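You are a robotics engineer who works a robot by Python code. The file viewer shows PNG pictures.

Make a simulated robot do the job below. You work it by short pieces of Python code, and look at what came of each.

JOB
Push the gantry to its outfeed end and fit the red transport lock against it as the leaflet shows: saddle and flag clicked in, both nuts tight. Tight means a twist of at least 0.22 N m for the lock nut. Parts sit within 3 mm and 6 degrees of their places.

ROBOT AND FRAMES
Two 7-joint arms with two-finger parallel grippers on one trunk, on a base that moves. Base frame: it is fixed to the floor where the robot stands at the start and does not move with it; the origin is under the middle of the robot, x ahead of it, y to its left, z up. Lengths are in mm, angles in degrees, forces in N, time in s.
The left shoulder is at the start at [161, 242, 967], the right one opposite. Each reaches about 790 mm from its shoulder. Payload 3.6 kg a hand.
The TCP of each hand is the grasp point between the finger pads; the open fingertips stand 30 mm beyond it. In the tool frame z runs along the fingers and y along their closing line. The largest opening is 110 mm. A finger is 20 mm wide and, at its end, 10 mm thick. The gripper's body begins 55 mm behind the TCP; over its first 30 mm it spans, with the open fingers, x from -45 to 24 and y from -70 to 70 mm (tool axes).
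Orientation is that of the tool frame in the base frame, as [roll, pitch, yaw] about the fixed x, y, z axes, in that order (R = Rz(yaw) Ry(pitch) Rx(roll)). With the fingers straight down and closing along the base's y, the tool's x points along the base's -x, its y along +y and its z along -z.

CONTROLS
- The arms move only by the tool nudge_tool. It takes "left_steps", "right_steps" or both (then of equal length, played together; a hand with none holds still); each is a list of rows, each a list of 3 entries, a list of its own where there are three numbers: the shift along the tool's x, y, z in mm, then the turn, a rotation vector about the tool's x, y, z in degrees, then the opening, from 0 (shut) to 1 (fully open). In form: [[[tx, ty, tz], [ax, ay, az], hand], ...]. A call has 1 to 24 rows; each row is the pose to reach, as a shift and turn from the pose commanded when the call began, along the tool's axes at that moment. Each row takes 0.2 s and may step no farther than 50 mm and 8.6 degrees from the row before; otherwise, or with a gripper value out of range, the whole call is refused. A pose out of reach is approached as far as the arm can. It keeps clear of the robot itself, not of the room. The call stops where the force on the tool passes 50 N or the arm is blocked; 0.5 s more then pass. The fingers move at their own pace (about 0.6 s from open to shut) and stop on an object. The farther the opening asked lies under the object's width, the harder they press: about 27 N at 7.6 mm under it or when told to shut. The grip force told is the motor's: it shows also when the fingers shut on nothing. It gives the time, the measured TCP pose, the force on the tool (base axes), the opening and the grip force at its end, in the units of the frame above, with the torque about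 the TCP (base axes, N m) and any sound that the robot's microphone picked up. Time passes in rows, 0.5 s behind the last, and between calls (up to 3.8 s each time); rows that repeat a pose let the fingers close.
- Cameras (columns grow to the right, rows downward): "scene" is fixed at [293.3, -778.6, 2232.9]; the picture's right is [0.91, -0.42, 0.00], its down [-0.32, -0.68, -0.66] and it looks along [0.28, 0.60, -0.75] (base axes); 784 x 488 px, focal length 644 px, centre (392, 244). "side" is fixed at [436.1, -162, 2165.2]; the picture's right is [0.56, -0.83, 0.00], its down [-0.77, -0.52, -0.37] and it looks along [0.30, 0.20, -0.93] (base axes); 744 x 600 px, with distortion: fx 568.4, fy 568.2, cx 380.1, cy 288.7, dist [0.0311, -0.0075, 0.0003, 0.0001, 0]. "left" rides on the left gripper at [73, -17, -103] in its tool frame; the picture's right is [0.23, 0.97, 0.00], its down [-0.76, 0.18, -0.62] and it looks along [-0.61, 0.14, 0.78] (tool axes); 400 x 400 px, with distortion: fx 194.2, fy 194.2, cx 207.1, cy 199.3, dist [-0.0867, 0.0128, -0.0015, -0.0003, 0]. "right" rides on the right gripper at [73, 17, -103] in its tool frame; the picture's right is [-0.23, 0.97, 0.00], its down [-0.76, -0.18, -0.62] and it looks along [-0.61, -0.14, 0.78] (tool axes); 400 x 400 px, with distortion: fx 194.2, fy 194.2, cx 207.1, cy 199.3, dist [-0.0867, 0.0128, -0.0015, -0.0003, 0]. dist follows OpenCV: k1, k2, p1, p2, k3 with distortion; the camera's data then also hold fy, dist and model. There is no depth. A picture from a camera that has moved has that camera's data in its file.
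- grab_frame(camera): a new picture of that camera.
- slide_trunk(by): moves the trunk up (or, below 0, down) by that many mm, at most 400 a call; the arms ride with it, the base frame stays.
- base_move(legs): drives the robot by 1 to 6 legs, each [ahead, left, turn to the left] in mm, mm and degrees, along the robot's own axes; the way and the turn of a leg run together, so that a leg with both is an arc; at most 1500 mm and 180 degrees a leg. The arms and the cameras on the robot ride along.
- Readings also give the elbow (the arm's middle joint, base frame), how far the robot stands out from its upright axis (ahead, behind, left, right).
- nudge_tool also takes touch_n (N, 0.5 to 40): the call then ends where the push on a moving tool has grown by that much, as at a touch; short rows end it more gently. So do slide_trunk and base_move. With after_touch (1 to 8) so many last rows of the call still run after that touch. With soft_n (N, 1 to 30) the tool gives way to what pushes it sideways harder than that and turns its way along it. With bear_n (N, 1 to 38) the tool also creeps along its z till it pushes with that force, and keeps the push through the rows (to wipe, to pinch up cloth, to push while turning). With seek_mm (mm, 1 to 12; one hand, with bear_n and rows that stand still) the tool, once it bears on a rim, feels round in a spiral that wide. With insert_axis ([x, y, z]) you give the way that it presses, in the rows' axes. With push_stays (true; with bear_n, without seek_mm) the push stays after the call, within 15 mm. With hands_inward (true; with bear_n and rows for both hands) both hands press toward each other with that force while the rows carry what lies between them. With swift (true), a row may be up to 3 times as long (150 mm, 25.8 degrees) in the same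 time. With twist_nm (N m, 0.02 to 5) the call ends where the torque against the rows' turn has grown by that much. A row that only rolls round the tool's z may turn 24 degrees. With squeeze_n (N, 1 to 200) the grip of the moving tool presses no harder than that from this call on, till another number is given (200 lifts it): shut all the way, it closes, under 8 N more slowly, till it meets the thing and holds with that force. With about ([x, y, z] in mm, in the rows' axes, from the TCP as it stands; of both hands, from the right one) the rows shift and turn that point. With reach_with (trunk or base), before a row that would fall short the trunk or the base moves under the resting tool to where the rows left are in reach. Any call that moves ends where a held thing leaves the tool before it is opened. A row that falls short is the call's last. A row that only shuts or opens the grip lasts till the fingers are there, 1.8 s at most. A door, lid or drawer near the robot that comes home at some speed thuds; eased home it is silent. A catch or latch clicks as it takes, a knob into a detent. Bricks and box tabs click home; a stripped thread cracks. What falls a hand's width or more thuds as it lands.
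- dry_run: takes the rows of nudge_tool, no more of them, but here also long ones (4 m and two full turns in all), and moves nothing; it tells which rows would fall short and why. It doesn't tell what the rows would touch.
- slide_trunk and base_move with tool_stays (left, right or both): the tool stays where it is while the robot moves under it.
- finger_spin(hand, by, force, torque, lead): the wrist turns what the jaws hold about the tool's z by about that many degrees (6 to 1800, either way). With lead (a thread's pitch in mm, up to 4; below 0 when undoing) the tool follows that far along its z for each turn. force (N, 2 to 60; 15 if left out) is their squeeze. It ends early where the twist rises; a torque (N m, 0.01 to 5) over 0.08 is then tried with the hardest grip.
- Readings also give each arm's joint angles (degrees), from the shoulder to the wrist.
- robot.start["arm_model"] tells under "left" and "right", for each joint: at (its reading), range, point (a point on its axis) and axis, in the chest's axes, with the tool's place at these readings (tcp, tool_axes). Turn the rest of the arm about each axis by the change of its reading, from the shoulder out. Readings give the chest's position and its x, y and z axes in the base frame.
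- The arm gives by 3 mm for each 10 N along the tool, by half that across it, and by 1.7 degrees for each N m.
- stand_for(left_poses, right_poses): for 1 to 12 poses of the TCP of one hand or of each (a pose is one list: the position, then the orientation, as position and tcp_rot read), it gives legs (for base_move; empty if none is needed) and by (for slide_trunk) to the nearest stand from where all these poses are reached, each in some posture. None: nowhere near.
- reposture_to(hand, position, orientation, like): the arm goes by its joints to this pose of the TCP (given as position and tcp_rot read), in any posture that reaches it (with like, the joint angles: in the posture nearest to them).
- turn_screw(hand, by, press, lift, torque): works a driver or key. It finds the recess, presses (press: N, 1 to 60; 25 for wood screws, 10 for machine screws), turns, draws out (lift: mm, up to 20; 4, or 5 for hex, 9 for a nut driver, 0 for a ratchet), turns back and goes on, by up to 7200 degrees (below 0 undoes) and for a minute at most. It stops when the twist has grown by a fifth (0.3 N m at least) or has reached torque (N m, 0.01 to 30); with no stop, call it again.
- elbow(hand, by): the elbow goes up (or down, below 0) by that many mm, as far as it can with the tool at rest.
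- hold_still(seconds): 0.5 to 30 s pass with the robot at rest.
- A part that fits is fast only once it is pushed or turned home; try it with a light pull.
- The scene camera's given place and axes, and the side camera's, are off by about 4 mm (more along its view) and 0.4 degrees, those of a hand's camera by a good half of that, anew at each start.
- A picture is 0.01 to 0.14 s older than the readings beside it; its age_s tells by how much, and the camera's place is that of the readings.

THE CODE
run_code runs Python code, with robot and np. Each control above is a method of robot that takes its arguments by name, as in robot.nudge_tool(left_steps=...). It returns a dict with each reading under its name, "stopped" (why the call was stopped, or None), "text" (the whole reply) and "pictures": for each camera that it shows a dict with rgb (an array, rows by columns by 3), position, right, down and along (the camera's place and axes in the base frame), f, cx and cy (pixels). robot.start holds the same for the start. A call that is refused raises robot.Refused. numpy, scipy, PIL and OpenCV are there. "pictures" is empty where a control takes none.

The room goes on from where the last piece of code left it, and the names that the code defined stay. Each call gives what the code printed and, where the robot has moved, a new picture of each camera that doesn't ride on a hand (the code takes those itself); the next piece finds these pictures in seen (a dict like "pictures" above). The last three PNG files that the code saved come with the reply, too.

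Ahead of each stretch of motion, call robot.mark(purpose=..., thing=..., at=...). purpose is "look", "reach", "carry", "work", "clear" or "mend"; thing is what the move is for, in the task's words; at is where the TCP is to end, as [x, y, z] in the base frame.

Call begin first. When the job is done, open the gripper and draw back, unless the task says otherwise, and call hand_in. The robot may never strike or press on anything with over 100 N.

Request:
begin()

```text
The code runs in /workdir/runs/start0.
clock: 0.0
left_position: [316.2, 147.4, 1097.3]
left_tcp_rot: [179.9, -0.1, 180.0]
left_contact_force: [-0.4, 0.7, -0.1]
left_moment: [-0.02, 0.02, 0.0]
left_gripper_width: 110.0
left_gripper_force: 0.0
left_joint angles: [154.9, 35.5, -62.7, 115.7, -91.8, 147.7, -138.0]
left_elbow: [353.5, 400.7, 1155.0]
right_position: [493.5, -242.6, 801.0]
right_tcp_rot: [-180.0, -0.1, 180.0]
right_contact_force: [0.8, 0.0, 0.2]
right_moment: [-0.01, 0.0, 0.01]
right_gripper_width: 110.1
right_gripper_force: 0.1
right_joint angles: [138.9, 55.8, -115.2, 124.2, -108.8, 94.9, -144.3]
right_elbow: [343.6, -483.8, 1040.9]
trunk travel left (down, up): [-88.0, 675.0]
robot x, y, heading: [2.1, 2.1, 0.0]
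stands out: [551.0, 302.0, 474.0, 555.0]
chest position: [143.3, 0.6, 973.9]
chest axes: [[0.9184, 0.0, -0.3956], [0.0, 1.0, 0.0001], [0.3956, 0.0, 0.9184]]
at 0 s; pictures: scene, side
```

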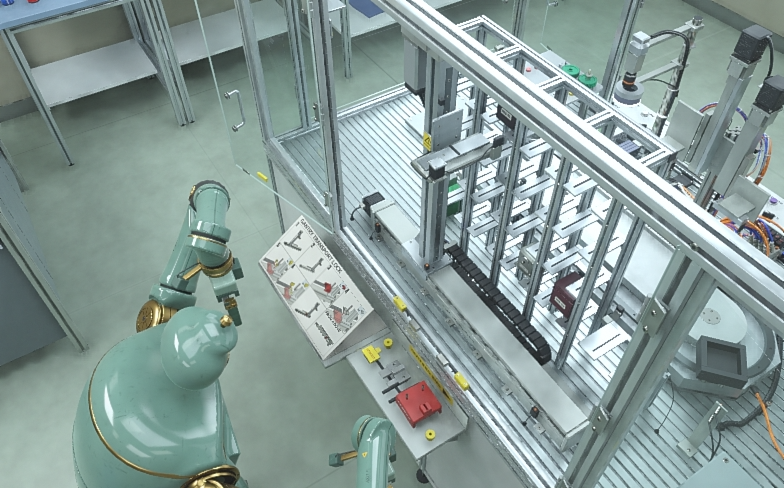

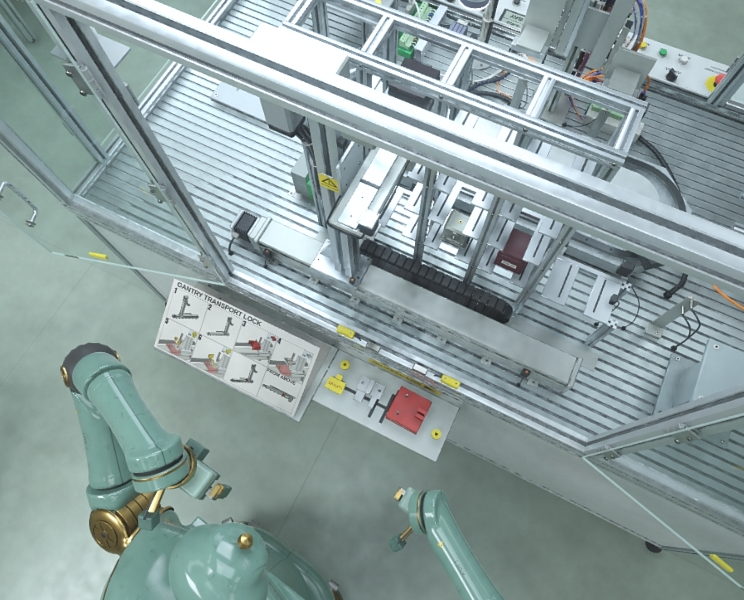

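```python
from PIL import Image
import cv2, json
print(robot.start.keys())
print(robot.start['arm_model'])
P={}
for c in ['scene','side','left','right']:
    r=robot.grab_frame(camera=c)
    P[c]=r['pictures'][c]
    print(c,{k:v for k,v in P[c].items() if k!='rgb'})
def crop(p,box,s,name):
    im=Image.fromarray(p['rgb'] if isinstance(p,dict) else p).crop(box)
    im=im.resize((int(im.width*s),int(im.height*s)),Image.LANCZOS); im.save(name)
crop(P['side'],(140,265,340,430),6,'a.png')
crop(P['scene'],(245,205,395,370),6,'b.png')
Image.fromarray(np.hstack([P['left']['rgb'],P['right']['rgb']])).resize((1600,800),Image.LANCZOS).save('c.png')
```

```text
dict_keys(['stopped', 'text', 'clock', 'left_position', 'left_tcp_rot', 'left_contact_force', 'left_moment', 'left_gripper_width', 'left_gripper_force', 'left_joint angles', 'left_elbow', 'right_position', 'right_tcp_rot', 'right_contact_force', 'right_moment', 'right_gripper_width', 'right_gripper_force', 'right_joint angles', 'right_elbow', 'trunk travel left (down, up)', 'robot x, y, heading', 'stands out', 'chest position', 'chest axes', 'pictures', 'arm_model'])
{'left': {'at': [154.86, 35.49, -62.74, 115.67, -91.81, 147.66, -138.02], 'range': [[-66.0, 170.0], [-23.0, 147.0], [-147.0, 147.0], [2.0, 144.0], [-164.0, 164.0], [-164.0, 164.0], [-172.0, 172.0]], 'point': [[19.2, 173.7, 0.1], [19.2, 241.8, 0.1], [51.6, 296.1, 69.1], [121.3, 401.8, 249.4], [97.8, 324.6, 302.7], [33.9, 147.6, 356.9], [55.7, 147.6, 306.4]], 'axis': [[0.0, -1.0, 0.0], [-0.9056, 0.0, 0.4242], [-0.3454, -0.5806, -0.7373], [0.9178, -0.373, -0.1362], [0.3262, 0.9038, -0.277], [0.334, 0.6438, 0.6884], [-0.3957, 0.0001, 0.9184]], 'slides': [False, False, False, False, False, False, False], 'tcp': [109.1, 147.6, 182.4], 'tool_axes': [[-0.9184, -0.0001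, -0.3957], [0.0, 1.0, -0.0001], [0.3957, -0.0001, -0.9184]]}, 'right': {'at': [138.88, 55.84, -115.19, 124.18, -108.78, 94.9, -144.29], 'range': [[-66.0, 170.0], [-23.0, 147.0], [-147.0, 147.0], [2.0, 144.0], [-164.0, 164.0], [-164.0, 164.0], [-172.0, 172.0]], 'point': [[19.2, -173.6, 0.1], [19.2, -241.7, 0.1], [53.8, -319.1, 39.7], [158.0, -485.0, 140.5], [223.1, -415.1, 155.1], [314.2, -241.7, 154.7], [336.0, -241.7, 104.2]], 'axis': [[0.0, -1.0, 0.0], [0.7539, 0.0, -0.657], [0.3689, -0.8274, 0.4234], [-0.4507, 0.2391, 0.86], [0.4652, 0.8852, -0.0023], [-0.2662, 0.7033, -0.6592], [0.3956, 0.0001, -0.9184]], 'slides': [False, False, False, False, False, False, False], 'tcp': [389.4, -241.7, -19.8], 'tool_axes': [[-0.9184, 0.0001, -0.3956], [0.0001, 1.0, 0.0001], [0.3956, 0.0001, -0.9184]]}}
scene {'position': array([ 293.3, -778.6, 2232.9]), 'right': array([ 0.9063, -0.4227,  0.    ]), 'down': array([-0.3175, -0.6806, -0.6603]), 'along': array([ 0.2791,  0.5984, -0.751 ]), 'f': 643.5, 'cx': 392.0, 'cy': 244.0, 'age_s': 0.098}
side {'position': array([ 436.1, -162. , 2165.2]), 'right': array([ 0.557 , -0.8305,  0.    ]), 'down': array([-0.7731, -0.5185, -0.3652]), 'along': array([ 0.3033,  0.2034, -0.9309]), 'f': 568.4, 'cx': 380.1, 'cy': 288.7, 'fy': 568.2, 'dist': array([ 0.0311, -0.0075,  0.0003,  0.0001,  0.    ]), 'model': 'radial', 'age_s': 0.12}
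left {'position': array([ 242.7,  130.1, 1201. ]), 'right': array([-2.274e-01,  9.738e-01,  5.000e-04]), 'down': array([0.7617, 0.1775, 0.6232]), 'along': array([ 0.6068,  0.1421, -0.782 ]), 'f': 194.2, 'cx': 207.1, 'cy': 199.3, 'fy': 194.2, 'dist': array([-0.0867,  0.0128, -0.0015, -0.0003,  0.    ]), 'model': 'radial', 'age_s': 0.125}
right {'position': array([ 419.7, -225.3,  904.1]), 'right': array([ 0.2271,  0.9739, -0.0011]), 'down': array([ 0.7623, -0.1771,  0.6225]), 'along': array([ 0.6061, -0.1421, -0.7827]), 'f': 194.2, 'cx': 207.1, 'cy': 199.3, 'fy': 194.2, 'dist': array([-0.0867,  0.0128, -0.0015, -0.0003,  0.    ]), 'model': 'radial', 'age_s': 0.129}
at 0 s; pictures: a.png, b.png, c.png
```

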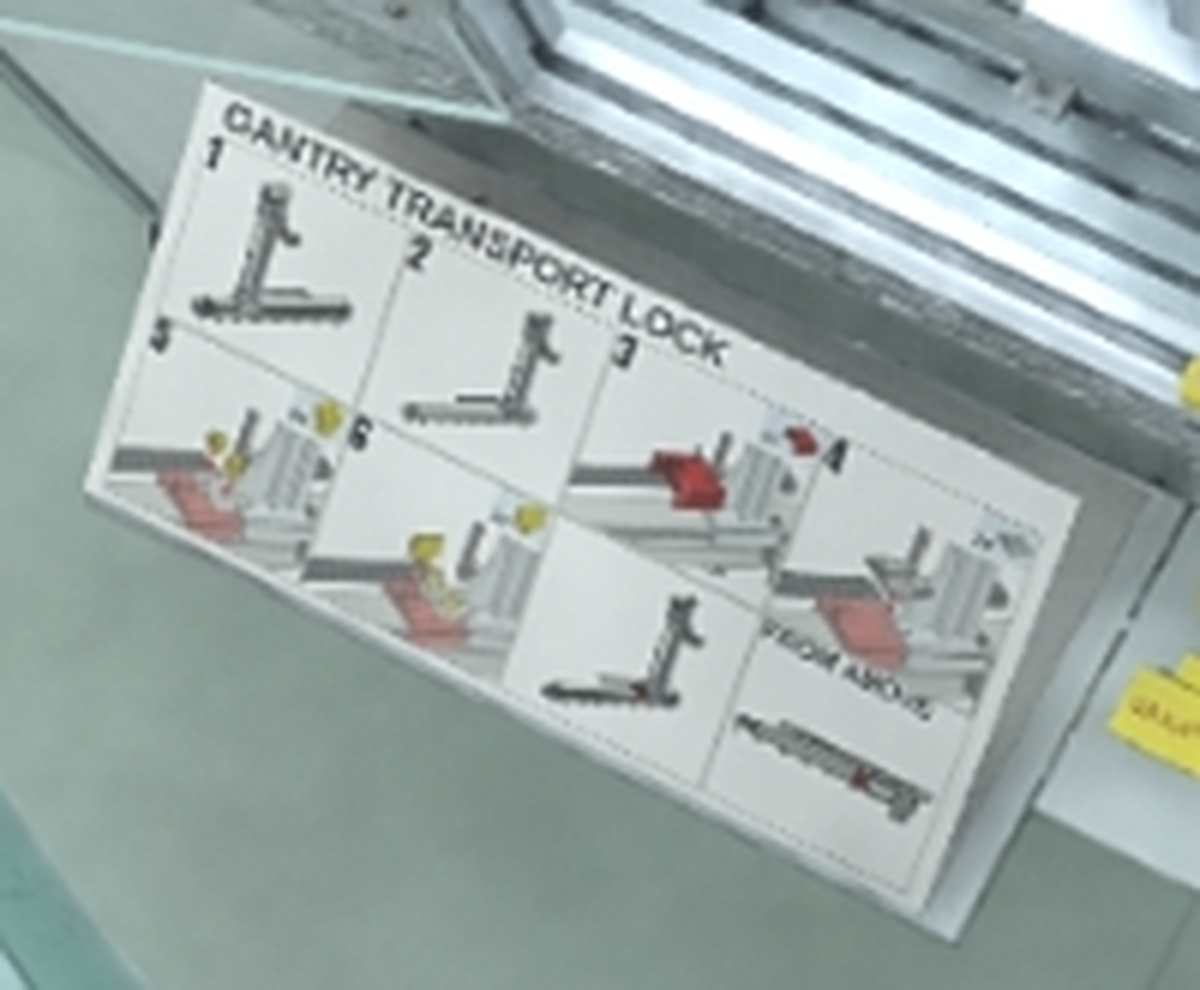

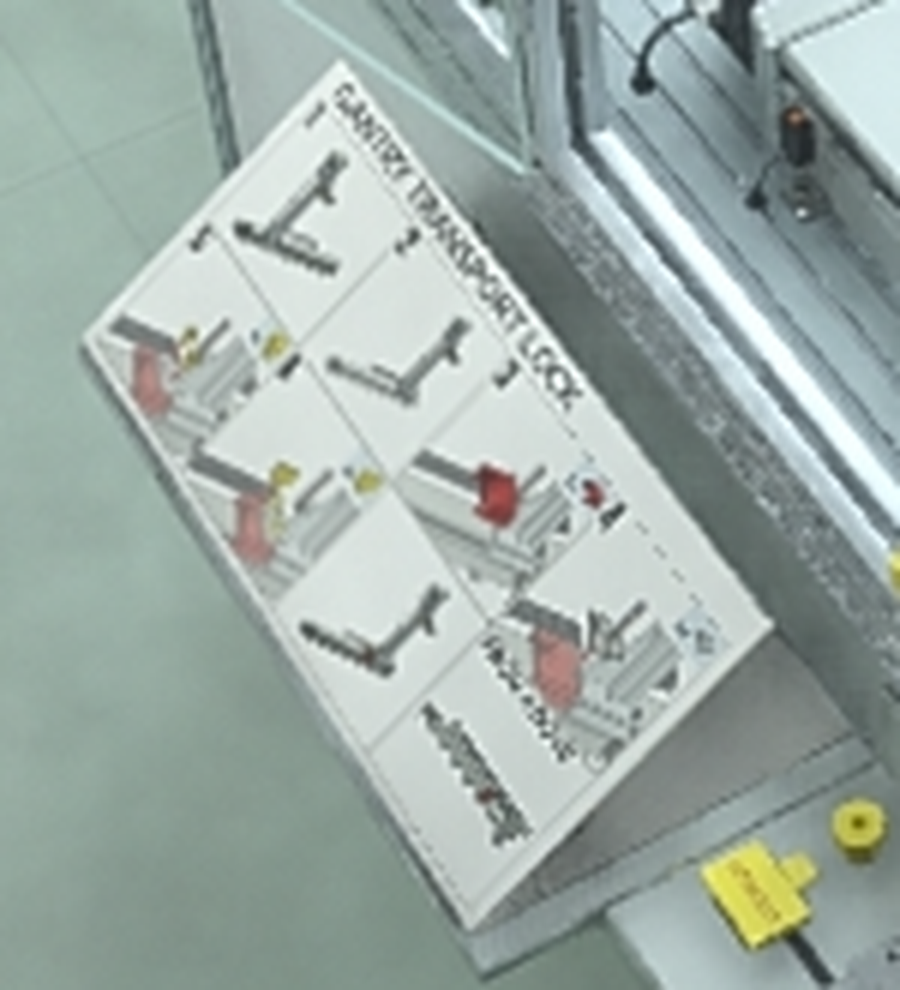

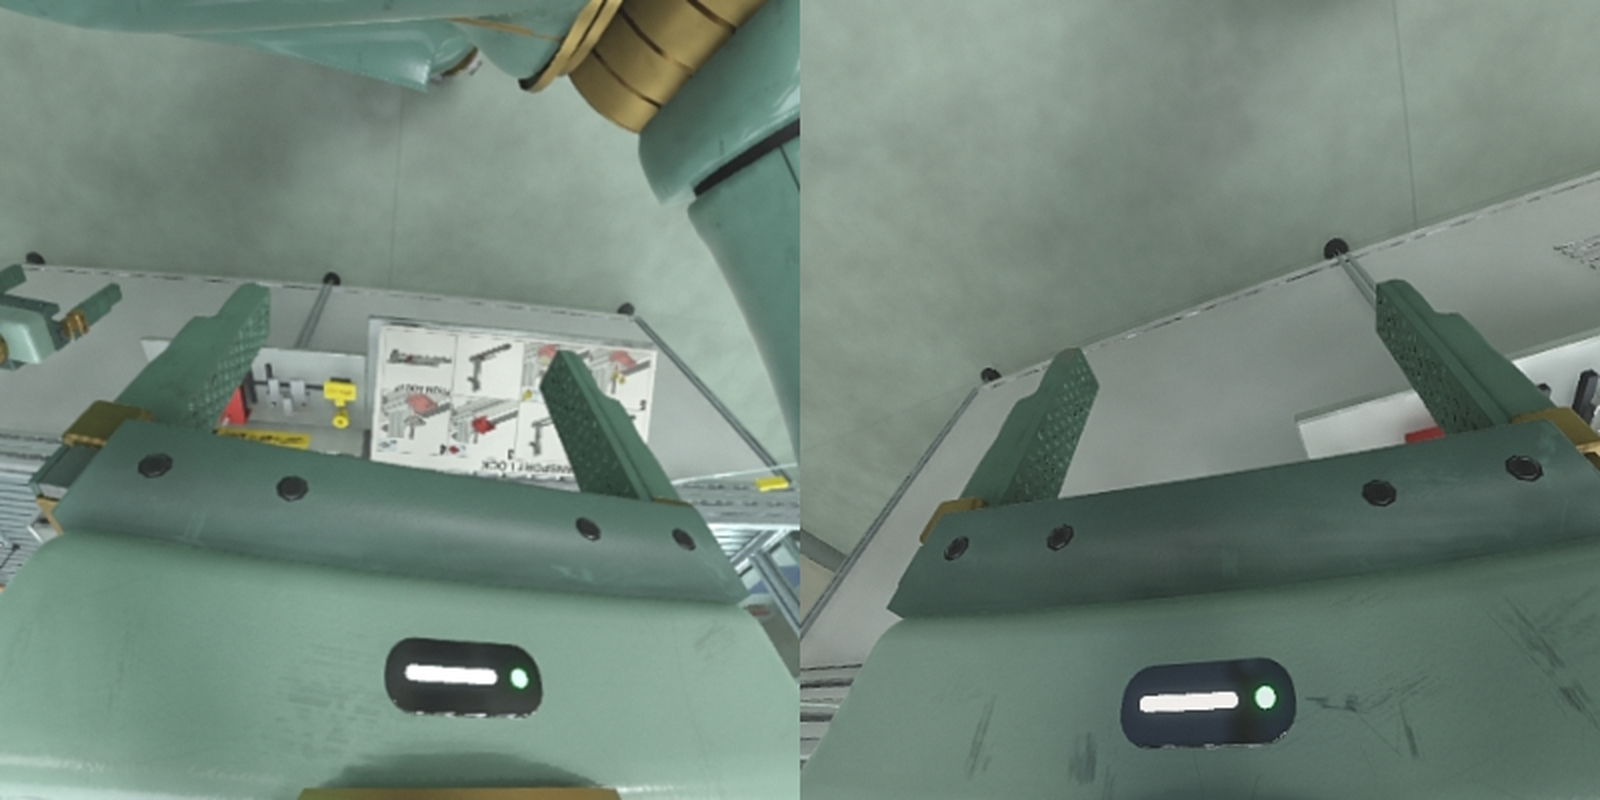

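```python
def avg(c,n=8):
    ims=[]
    for i in range(n):
        p=robot.grab_frame(camera=c)['pictures'][c]; ims.append(p['rgb'].astype(float))
    p=dict(p); print(c,'noise',np.std(ims,axis=0).mean()); p['rgb']=np.clip(np.mean(ims,0),0,255).astype(np.uint8); return p
S0=avg('side'); C0=avg('scene')
crop(S0,(305,320,485,470),7,'a.png')
crop(C0,(340,320,490,470),7,'b.png')
crop(S0,(210,130,650,430),3.4,'c.png')
```

```text
side noise 0.6742984110826095
scene noise 0.6753751120481705
at 0 s; pictures: a.png, b.png, c.png
```

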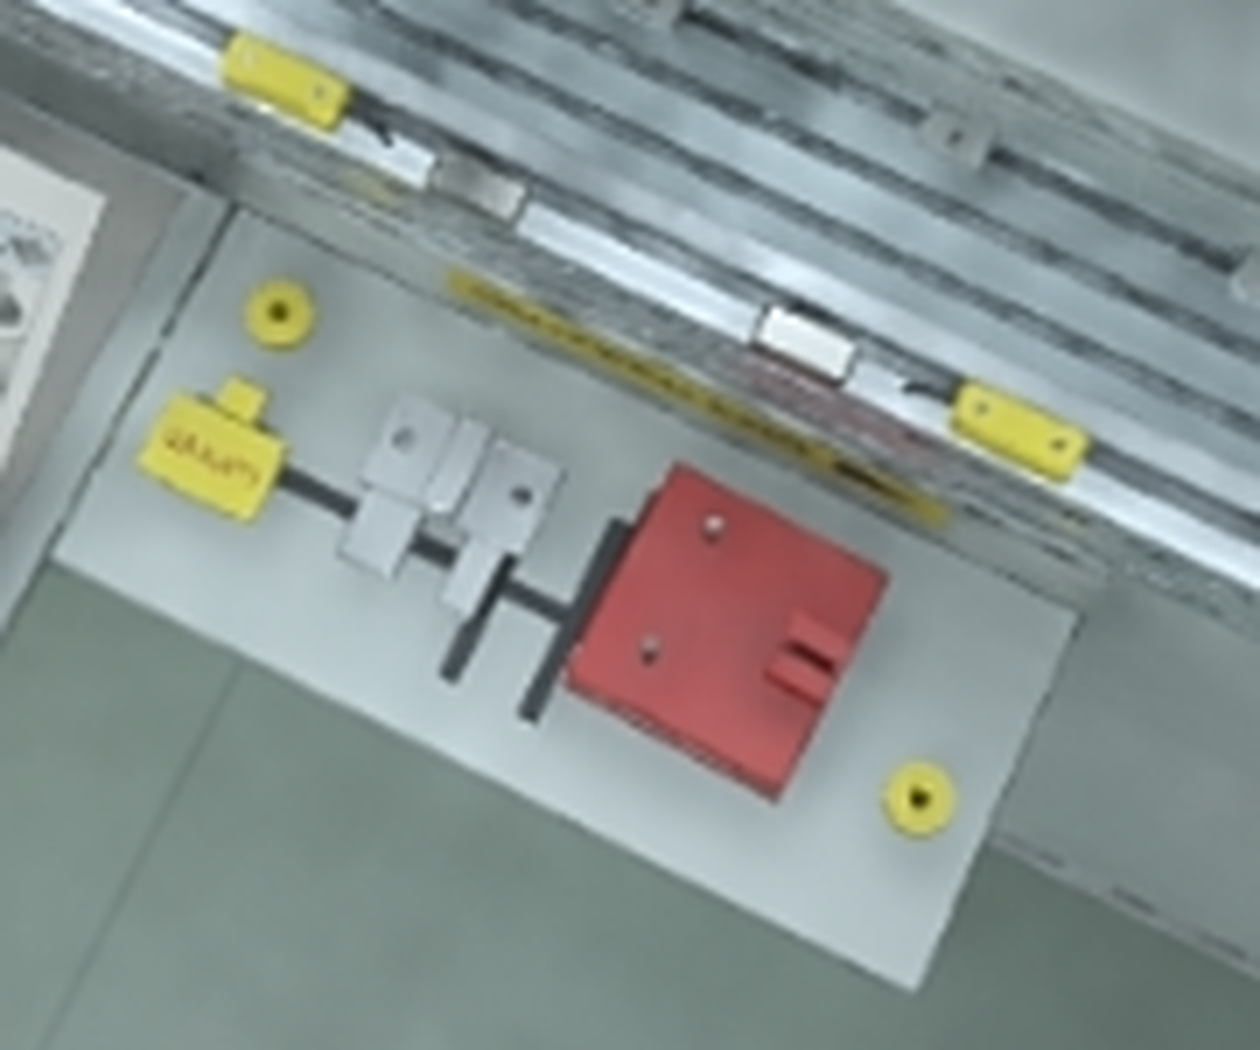

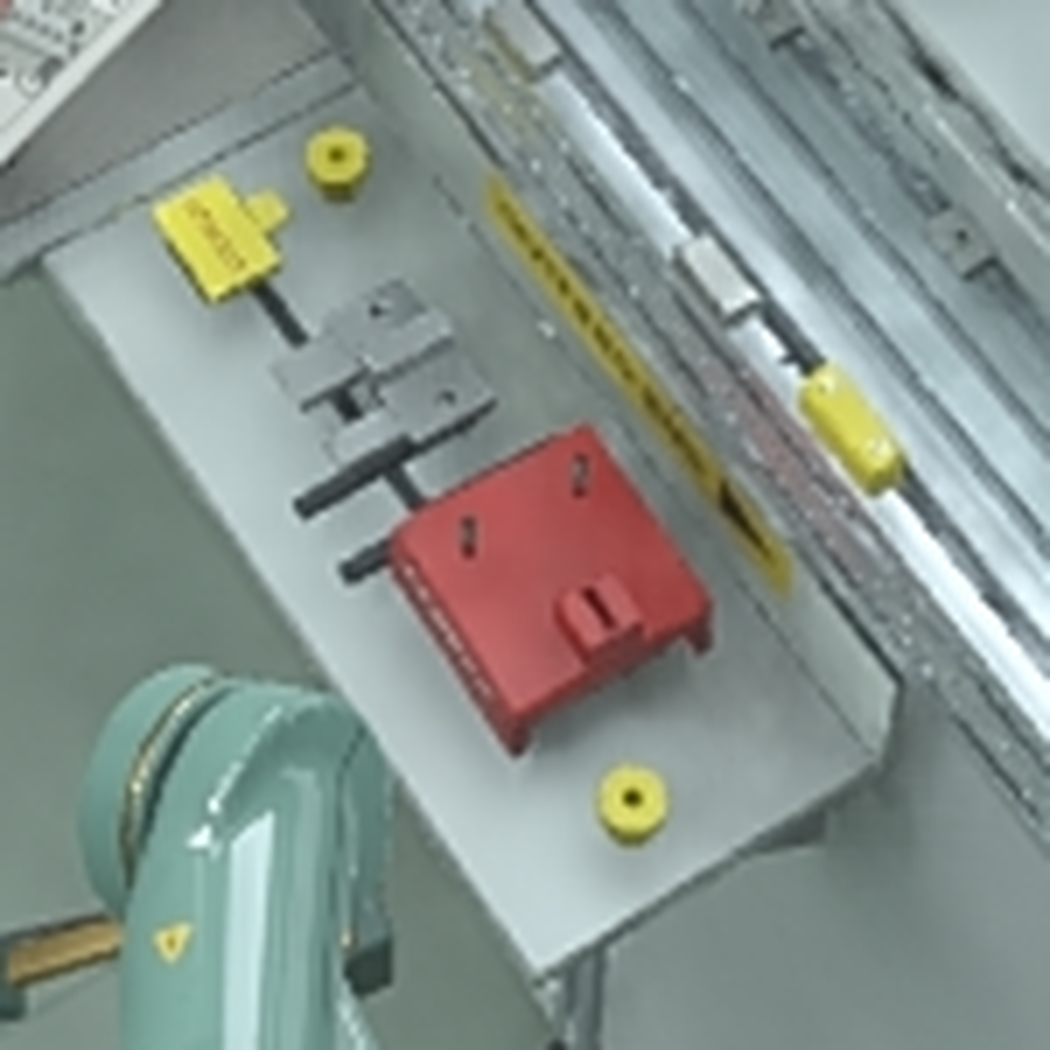

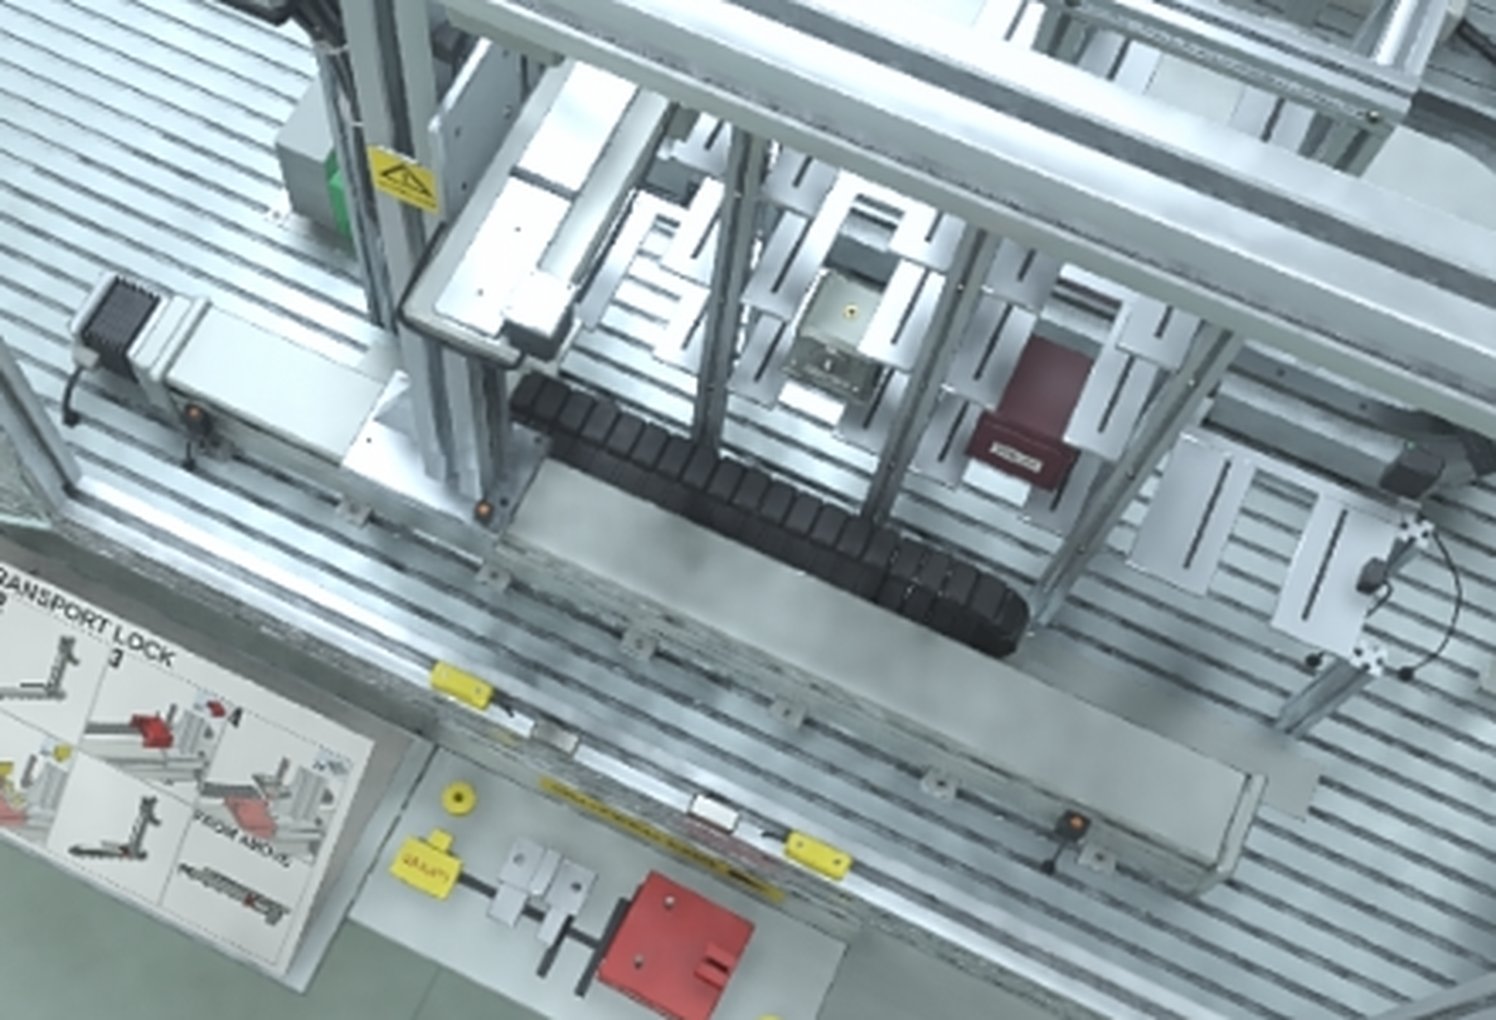

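```python
from scipy.spatial.transform import Rotation as Rot
np.set_printoptions(precision=1,suppress=True,linewidth=150)
def Kd(p):
    K=np.array([[p['f'],0,p['cx']],[0,p.get('fy',p['f']),p['cy']],[0,0,1.]]); d=np.array(p.get('dist',np.zeros(5)),float); return K,d
def Rc(p):
    M=np.array([p['right'],p['down'],p['along']],float).T
    u,s,vt=np.linalg.svd(M); return u@vt
def ray(p,uv):
    K,d=Kd(p)
    n=cv2.undistortPointsIter(np.array([[uv]],float),K,d,None,None,(3,100,1e-9))[0,0]
    v=Rc(p)@np.array([n[0],n[1],1]); return np.array(p['position'],float),v/np.linalg.norm(v)
def proj(p,X):
    K,d=Kd(p); X=np.atleast_2d(np.array(X,float)); Xc=(X-p['position'])@Rc(p)
    uv=cv2.projectPoints(Xc.reshape(-1,1,3),np.zeros(3),np.zeros(3),K,d)[0][:,0]; return uv
def tri(*obs):
    A=np.zeros((3,3));b=np.zeros(3);rs=[]
    for p,uv in obs:
        o,v=ray(p,uv);M=np.eye(3)-np.outer(v,v);A+=M;b+=M@o;rs.append((o,M))
    X=np.linalg.solve(A,b); return X,[round(float(np.linalg.norm(M@(X-o))),1) for o,M in rs]
def onz(p,uv,z):
    o,v=ray(p,uv); return o+v*(z-o[2])/v[2]
def cp(box,s,xy): return (box[0]+xy[0]/s-0.5, box[1]+xy[1]/s-0.5)
sa=lambda x,y:cp((305,320),7,(x,y)); cb=lambda x,y:cp((340,320),7,(x,y))
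pts={'nutL':((280,313),(337,155)),'nutR':((919,798),(632,797)),'sadFL':((678,463),(590,423)),'sadFR':((889,574),(712,600)),'sadNR':((780,785),(512,715)),'sadNL':((566,665),(392,530)),
'studF':((714,523),(583,460)),'studN':((650,645),(470,521)),'holeL':((403,437),(378,309)),'holeR':((521,494),(447,398)),'trayNR':((914,992),(535,977)),'trayNL':((50,555),(42,262)),'trayFR':((1080,618),(880,755)),
'flagNL':((138,462),(154,207)),'flagNR':((250,520),(213,297)),'flagFR':((288,445),(283,262)),'slot':((812,657),(597,603)),'ysw1':((1060,443),(880,450)),'ysw2':((981,408),(826,385))}
for k,(a,b) in pts.items(): print(k,*tri((S0,sa(*a)),(C0,cb(*b))))
crop(C0,(340,0,560,300),4,'a.png')
crop(C0,(400,230,620,470),5,'b.png')
crop(S0,(220,0,440,320),4,'c.png')
```

```text
nutL [689.1 113.9 709.2] [6.6, 6.6]
nutR [ 671.2 -177.   712.2] [6.4, 6.4]
sadFL [722.5 -41.3 721.2] [6.7, 6.7]
sadFR [ 729.9 -126.4  723.9] [6.0, 6.0]
sadNR [ 645.7 -133.5  718.4] [5.5, 5.5]
sadNL [638.7 -46.9 714.7] [5.5, 5.5]
studF [706.6 -65.7 745.4] [6.4, 6.4]
studN [657.9 -70.3 745.5] [6.5, 6.5]
holeL [678.2  51.5 694.4] [6.3, 6.3]
holeR [684.5   2.6 698.7] [6.4, 6.4]
trayNR [ 617.  -211.1  683.5] [5.9, 5.9]
trayNL [571.2 138.7 674.4] [6.1, 6.1]
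trayFR [ 763.8 -192.7  692. ] [8.1, 8.1]
flagNL [614.9 126.1 703.6] [6.7, 6.7]
flagNR [620.3  79.7 702. ] [6.3, 6.3]
flagFR [651.9  84.6 698.2] [6.8, 6.8]
slot [ 685.3 -119.9  747. ] [5.9, 5.9]
ysw1 [ 773.8 -153.7  845.3] [5.2, 5.2]
ysw2 [ 767.9 -125.7  849.6] [5.0, 5.0]
at 0 s; pictures: a.png, b.png, c.png
```

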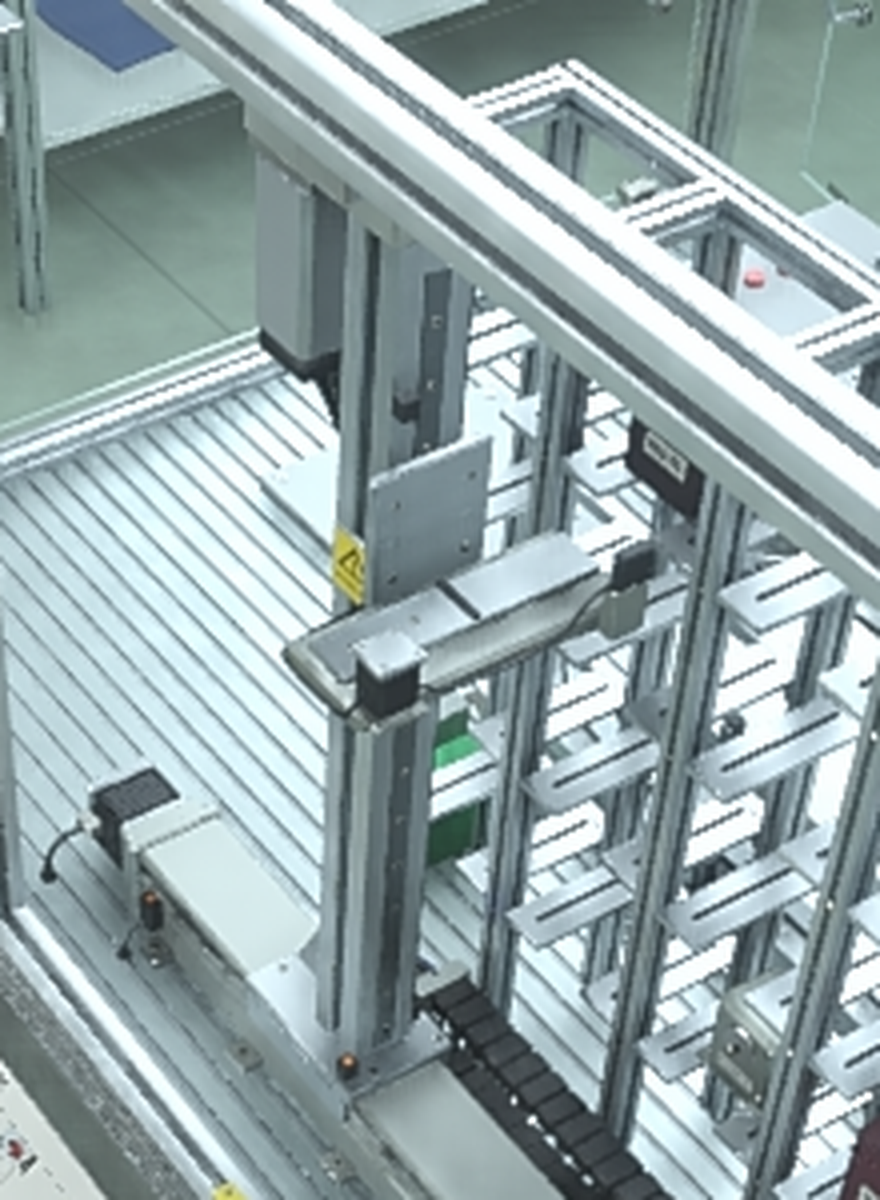

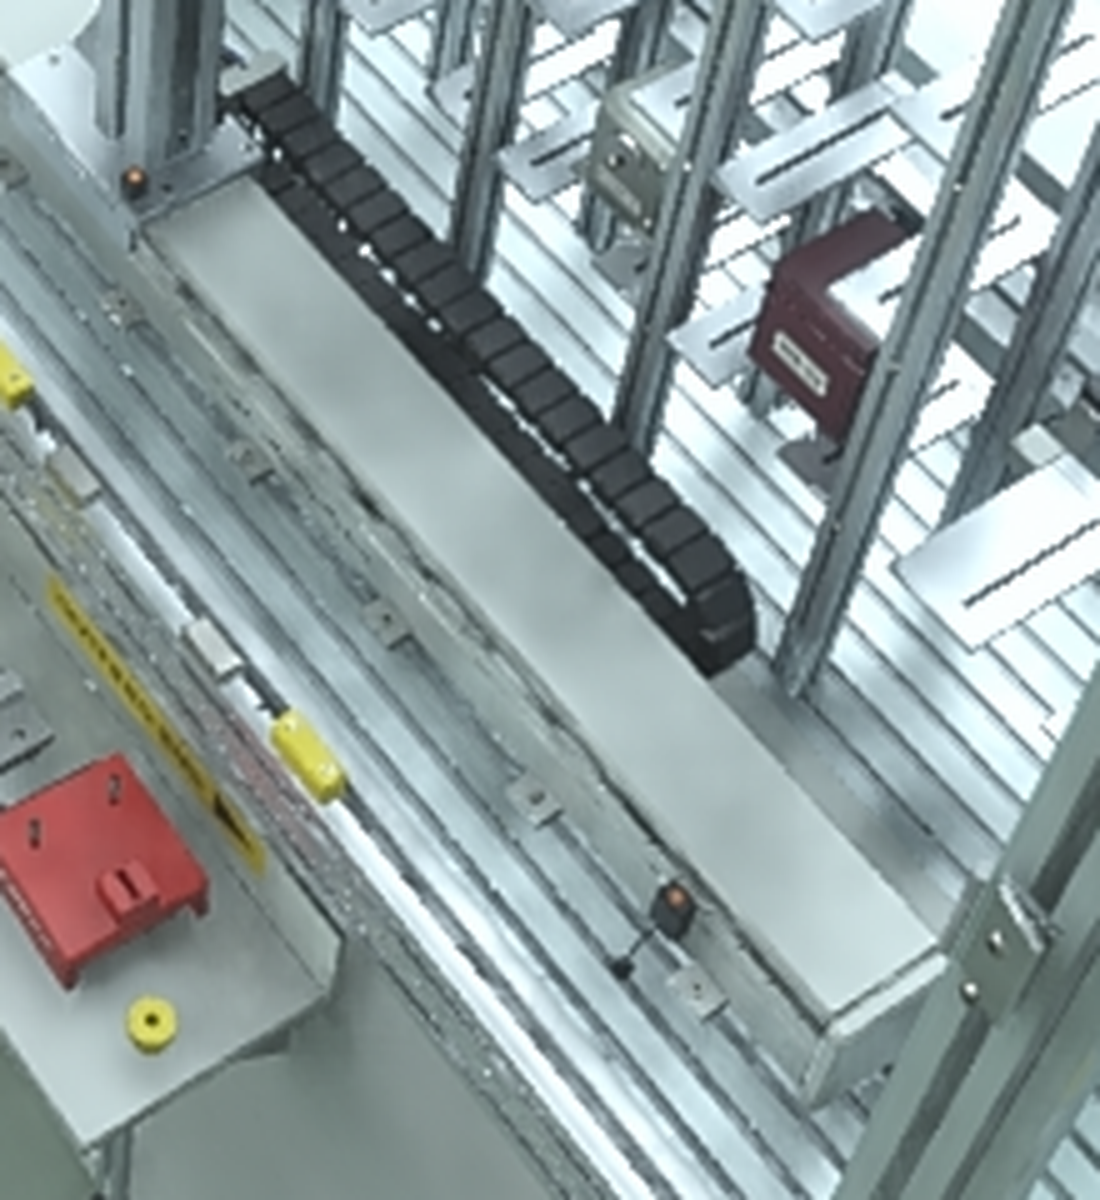

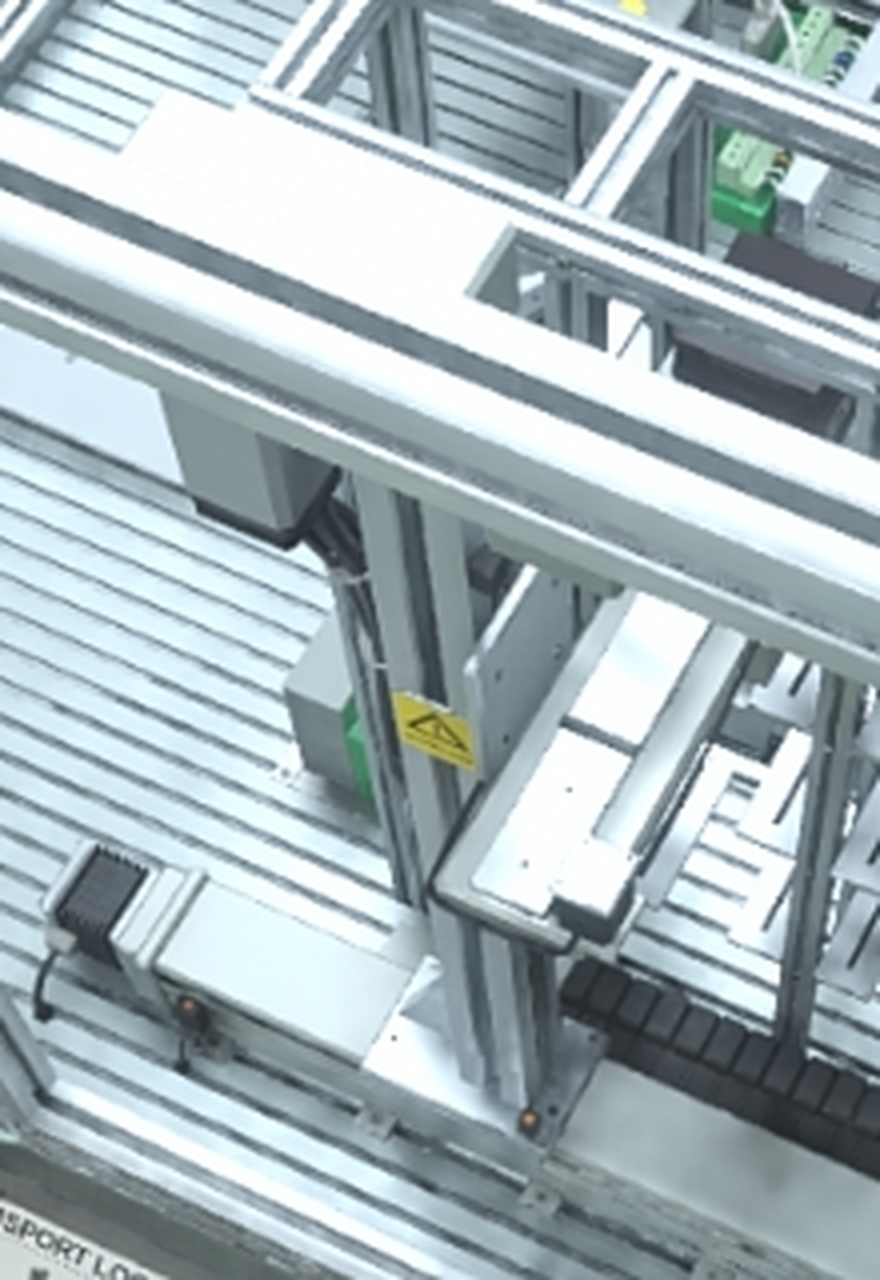

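```python
s1=lambda x,y:cp((220,0),4,(x,y)); s2=lambda x,y:cp((210,130),3.4,(x,y))
c1=lambda x,y:cp((340,0),4,(x,y)); c2=lambda x,y:cp((400,230),5,(x,y))
sl=lambda x,y:cp((140,265),6,(x,y)); cl=lambda x,y:cp((245,205),6,(x,y))
pts2={'sensL':(s1(189,1004),c1(151,897)),'sensG':(s1(528,1119),c1(348,1061)),'sensR':(s2(1075,822),c2(677,897)),
'carNL':(s1(362,1066),c1(248,979)),'carScrew':(s1(394,1038),c1(283,967)),'railNR':(s2(1218,868),c2(832,1018)),'railFR':(s2(1252,775),c2(945,947)),
'railFcar':(s1(602,1061),c2(248,177)),'labelTL':(s1(393,690),c1(335,528)),'labelBR':(s1(475,771),c1(363,604)),
'forkN':(s1(432,888),c1(287,655)),'motorTop':(s1(595,875),c1(390,652)),'zmotBot':(s1(288,545),c1(305,380)),
'leafTL':(sl(207,80),cl(339,60)),'leafTR':(sl(1080,497),cl(771,625)),'leafBR':(sl(922,915),cl(470,930)),'leafBL':(sl(84,487),cl(81,338)),
'clamp1':(s2(940,783),c2(537,798)),'clamp2':(s2(788,710),c2(386,622)),'clamp0':(s2(1097,857),c2(698,988)),
'postL':(s2(78,485),c1(18,905)),'chainend':(s1(575,962),c2(240,90))}
G={}
for k,(a,b) in pts2.items():
    G[k],e=tri((S0,a),(C0,b)); print(k,G[k],e)
def rect(p,corners,W,H):
    M=cv2.getPerspectiveTransform(np.float32([[0,0],[W,0],[W,H],[0,H]]),np.float32(corners))
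    return cv2.warpPerspective(p['rgb'],M,(W,H),flags=cv2.INTER_LANCZOS4|cv2.WARP_INVERSE_MAP)
ks=['leafTL','leafTR','leafBR','leafBL']
Image.fromarray(rect(S0,[pts2[k][0] for k in ks],1400,900)).save('a.png')
Image.fromarray(rect(C0,[pts2[k][1] for k in ks],1400,900)).save('b.png')
L0=avg('left');R0=avg('right')
Image.fromarray(L0['rgb']).crop((60,130,350,250)).rotate(180).resize((1450,600),Image.LANCZOS).save('c.png')
```

```text
sensL [802.5 431.9 829.4] [6.4, 6.4]
sensG [841.3 188.6 884.4] [6.0, 6.0]
sensR [ 893.2 -276.6  835. ] [5.9, 5.9]
carNL [819.8 301.  863.2] [6.3, 6.3]
carScrew [842.9 292.  874.1] [6.2, 6.2]
railNR [ 907.6 -368.3  870.1] [6.3, 6.3]
railFR [ 980.2 -359.2  861.3] [4.8, 4.8]
railFcar [907.6 179.5 859.4] [6.3, 6.3]
labelTL [ 844.5  242.4 1301.1] [3.5, 3.5]
labelBR [ 839.3  195.7 1282.8] [3.4, 3.4]
forkN [ 782.4  178.1 1280.1] [4.0, 4.0]
motorTop [ 805.8  106.1 1330.9] [4.3, 4.3]
zmotBot [ 844.6  287.1 1372.5] [4.3, 4.3]
leafTL [615.9 595.7 798.1] [7.1, 7.1]
leafTR [673.3 172.5 801.4] [6.1, 6.1]
leafBR [507.  145.8 695.2] [7.1, 7.1]
leafBL [451.5 572.4 683.8] [7.7, 7.7]
clamp1 [ 879.4 -185.5  789.4] [6.0, 6.0]
clamp2 [864.3 -64.3 787.1] [4.8, 4.8]
clamp0 [ 894.  -305.5  792.9] [6.2, 6.2]
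postL [706.9 464.6 832.3] [8.2, 8.2]
chainend [940.6 231.  868.5] [4.1, 4.1]
left noise 6.678056128729515
right noise 4.444220713395885
at 0 s; pictures: a.png, b.png, c.png
```

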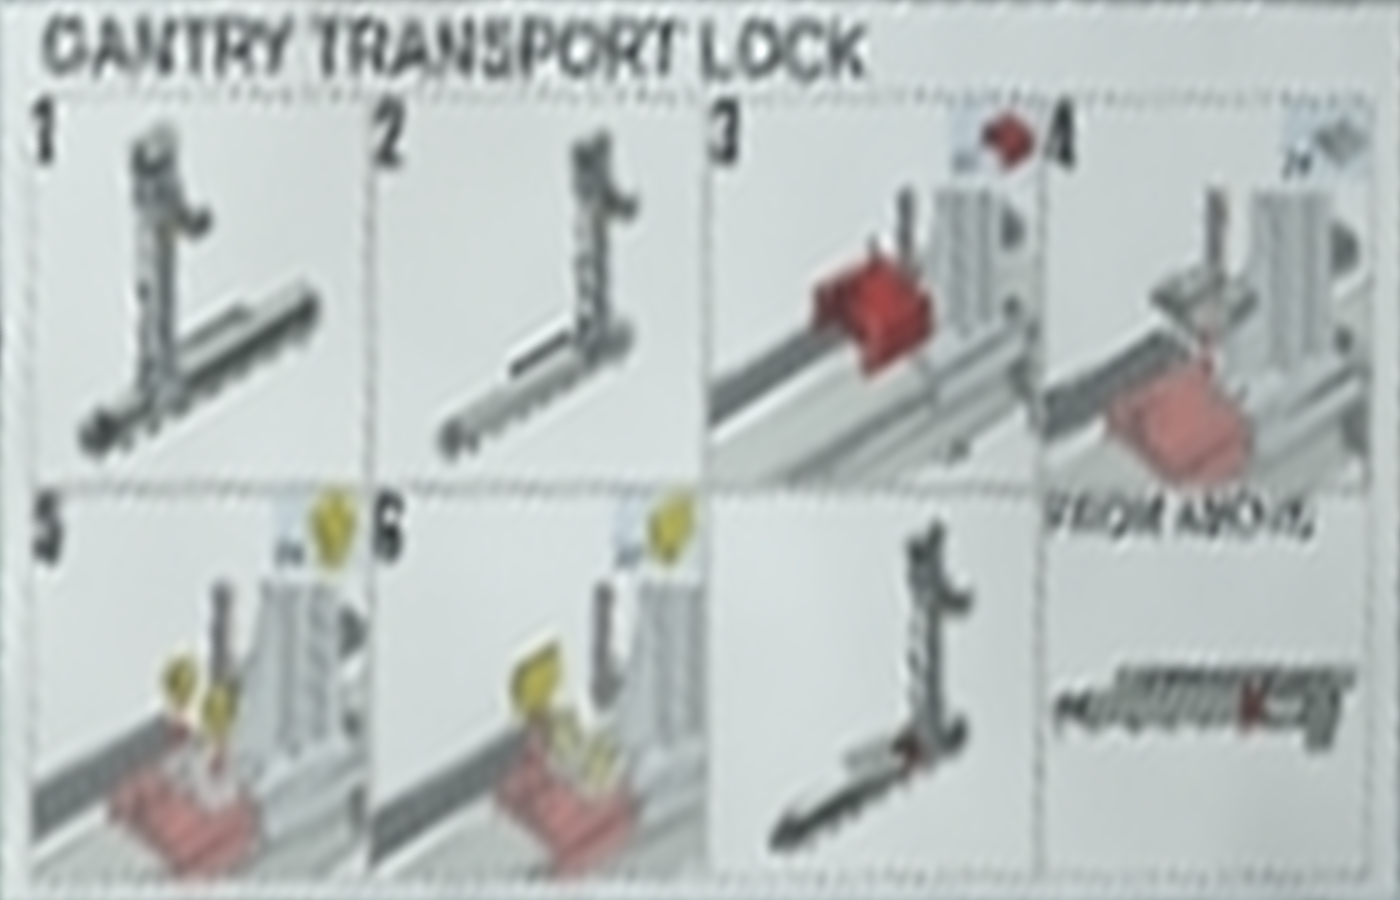

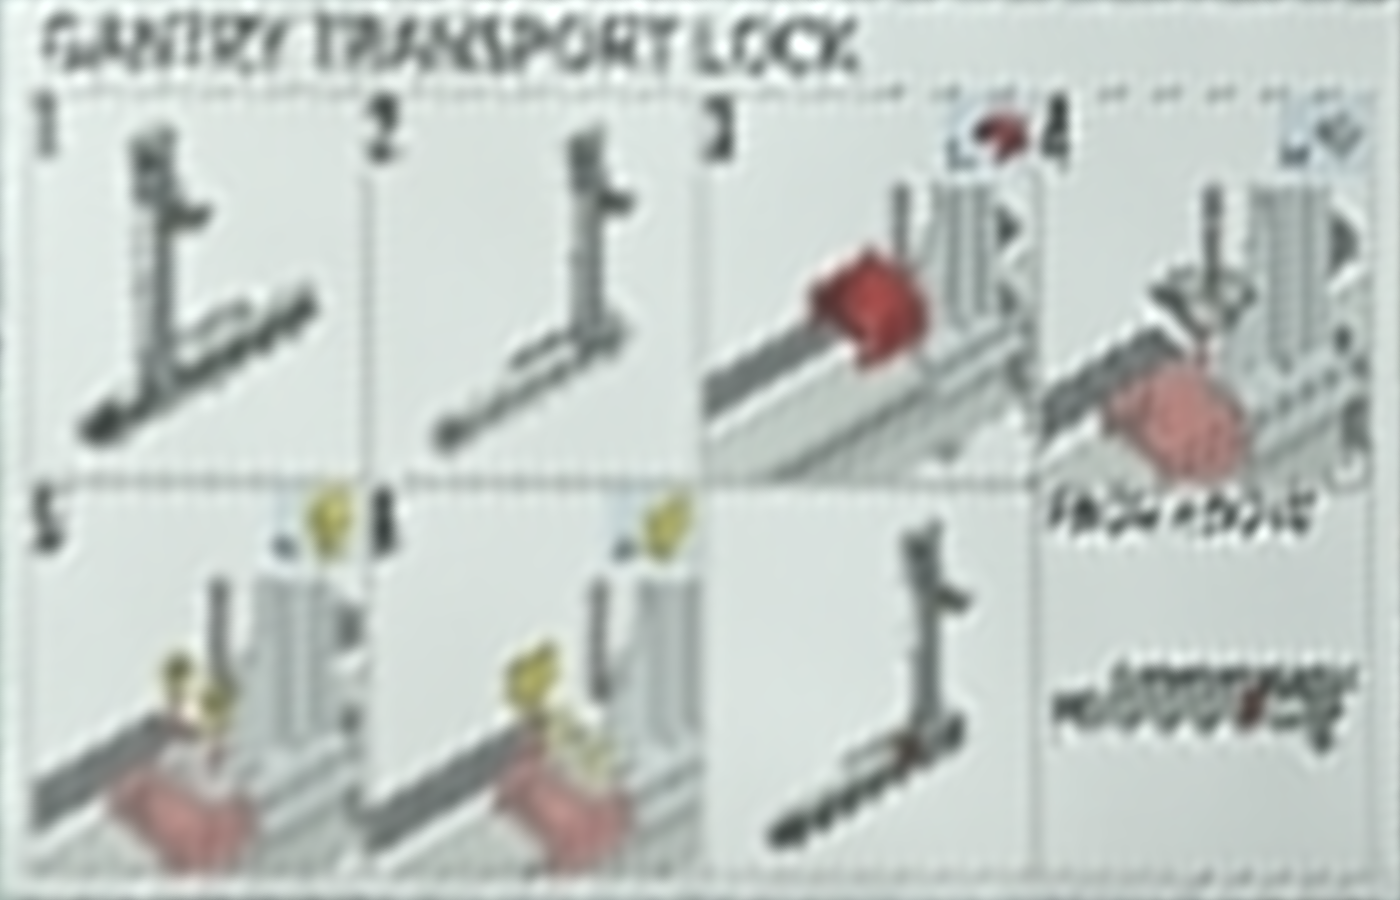

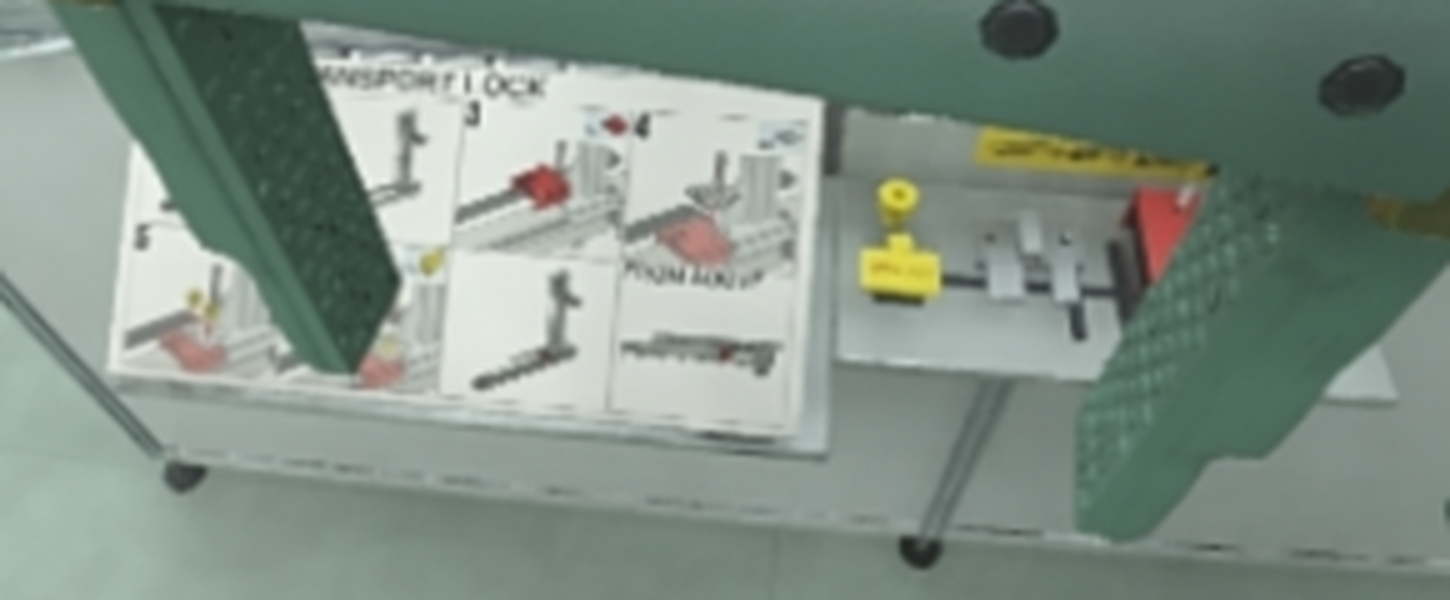

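```python
crop(S0,(40,330,520,600),3,'a.png')
crop(C0,(40,170,440,488),3.5,'b.png')
crop(L0,(0,0,400,130),3.5,'c.png')
for uv in [(213,45),(235,33),(160,33),(100,17),(20,12)]:
    print(uv,[onz(L0,uv,z) for z in (0,300,680,900)])
TH=np.radians(7.3)
def setM(th):
    global TH,RM
    TH=th; RM=Rot.from_euler('z',th).as_matrix()
setM(TH)
def M2B(p): return RM@np.array(p,float)
def B2M(p): return RM.T@np.array(p,float)
for k in G: print(k,B2M(G[k]))
def Rdown(psi):  # psi: heading of tool x (camera side) in the machine frame
    a=np.radians(psi); x=np.array([np.cos(a),np.sin(a),0]); z=np.array([0,0,-1.]); return RM@np.array([x,np.cross(z,x),z]).T
def rpy(R): return Rot.from_matrix(R).as_euler('xyz',degrees=True)
def pose(p,R): return [float(x) for x in list(p)+list(rpy(R))]
ps=[pose(M2B((890,-230,900)),Rdown(90)),pose(M2B((915,-260,930)),Rdown(45)),pose(M2B((668,-173,720)),Rdown(-90)),pose(M2B((698,25,720)),Rdown(0)),pose(M2B((643,-261,720)),Rdown(0))]
try:
    r=robot.stand_for(left_poses=ps); print(r['text'])
except Exception as e: print(e)
```

```text
(213, 45) [array([207.6, 153.1,   0. ]), array([216.4, 147.3, 300. ]), array([227.5, 140.1, 680. ]), array([233.9, 135.9, 900. ])]
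(235, 33) [array([133.8, 245.5,   0. ]), array([161. , 216.7, 300. ]), array([195.4, 180.1, 680. ]), array([215.4, 159. , 900. ])]
(160, 33) [array([ 215.4, -112. ,    0. ]), array([222.2, -51.5, 300. ]), array([230.9,  25.1, 680. ]), array([235.9,  69.4, 900. ])]
(100, 17) [array([ 206.6, -403.8,    0. ]), array([ 215.6, -270.4,  300. ]), array([ 227. , -101.5,  680. ]), array([233.7,  -3.7, 900. ])]
(20, 12) [array([ 255.9, -795. ,    0. ]), array([ 252.6, -563.9,  300. ]), array([ 248.4, -271.2,  680. ]), array([ 246. , -101.7,  900. ])]
sensL [850.9 326.4 829.4]
sensG [858.4  80.2 884.4]
sensR [ 850.8 -387.9  835. ]
carNL [851.4 194.4 863.2]
carScrew [873.2 182.5 874.1]
railNR [ 853.4 -480.6  870.1]
railFR [ 926.6 -480.8  861.3]
railFcar [923.   62.7 859.4]
labelTL [ 868.5  133.2 1301.1]
labelBR [ 857.4   87.5 1282.8]
forkN [ 798.7   77.3 1280.1]
motorTop [ 812.7    2.9 1330.9]
zmotBot [ 874.3  177.4 1372.5]
leafTL [686.6 512.6 798.1]
leafTR [689.8  85.5 801.4]
leafBR [521.4  80.2 695.2]
leafBL [520.6 510.4 683.8]
clamp1 [ 848.8 -295.7  789.4]
clamp2 [ 849.2 -173.6  787.1]
clamp0 [ 848.  -416.6  792.9]
postL [760.2 371.1 832.3]
chainend [962.3 109.6 868.5]
legs: [[375.0, -225.0, 0.0]]
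by: 100.0
at 0 s; pictures: scene, side, a.png, b.png, c.png
```

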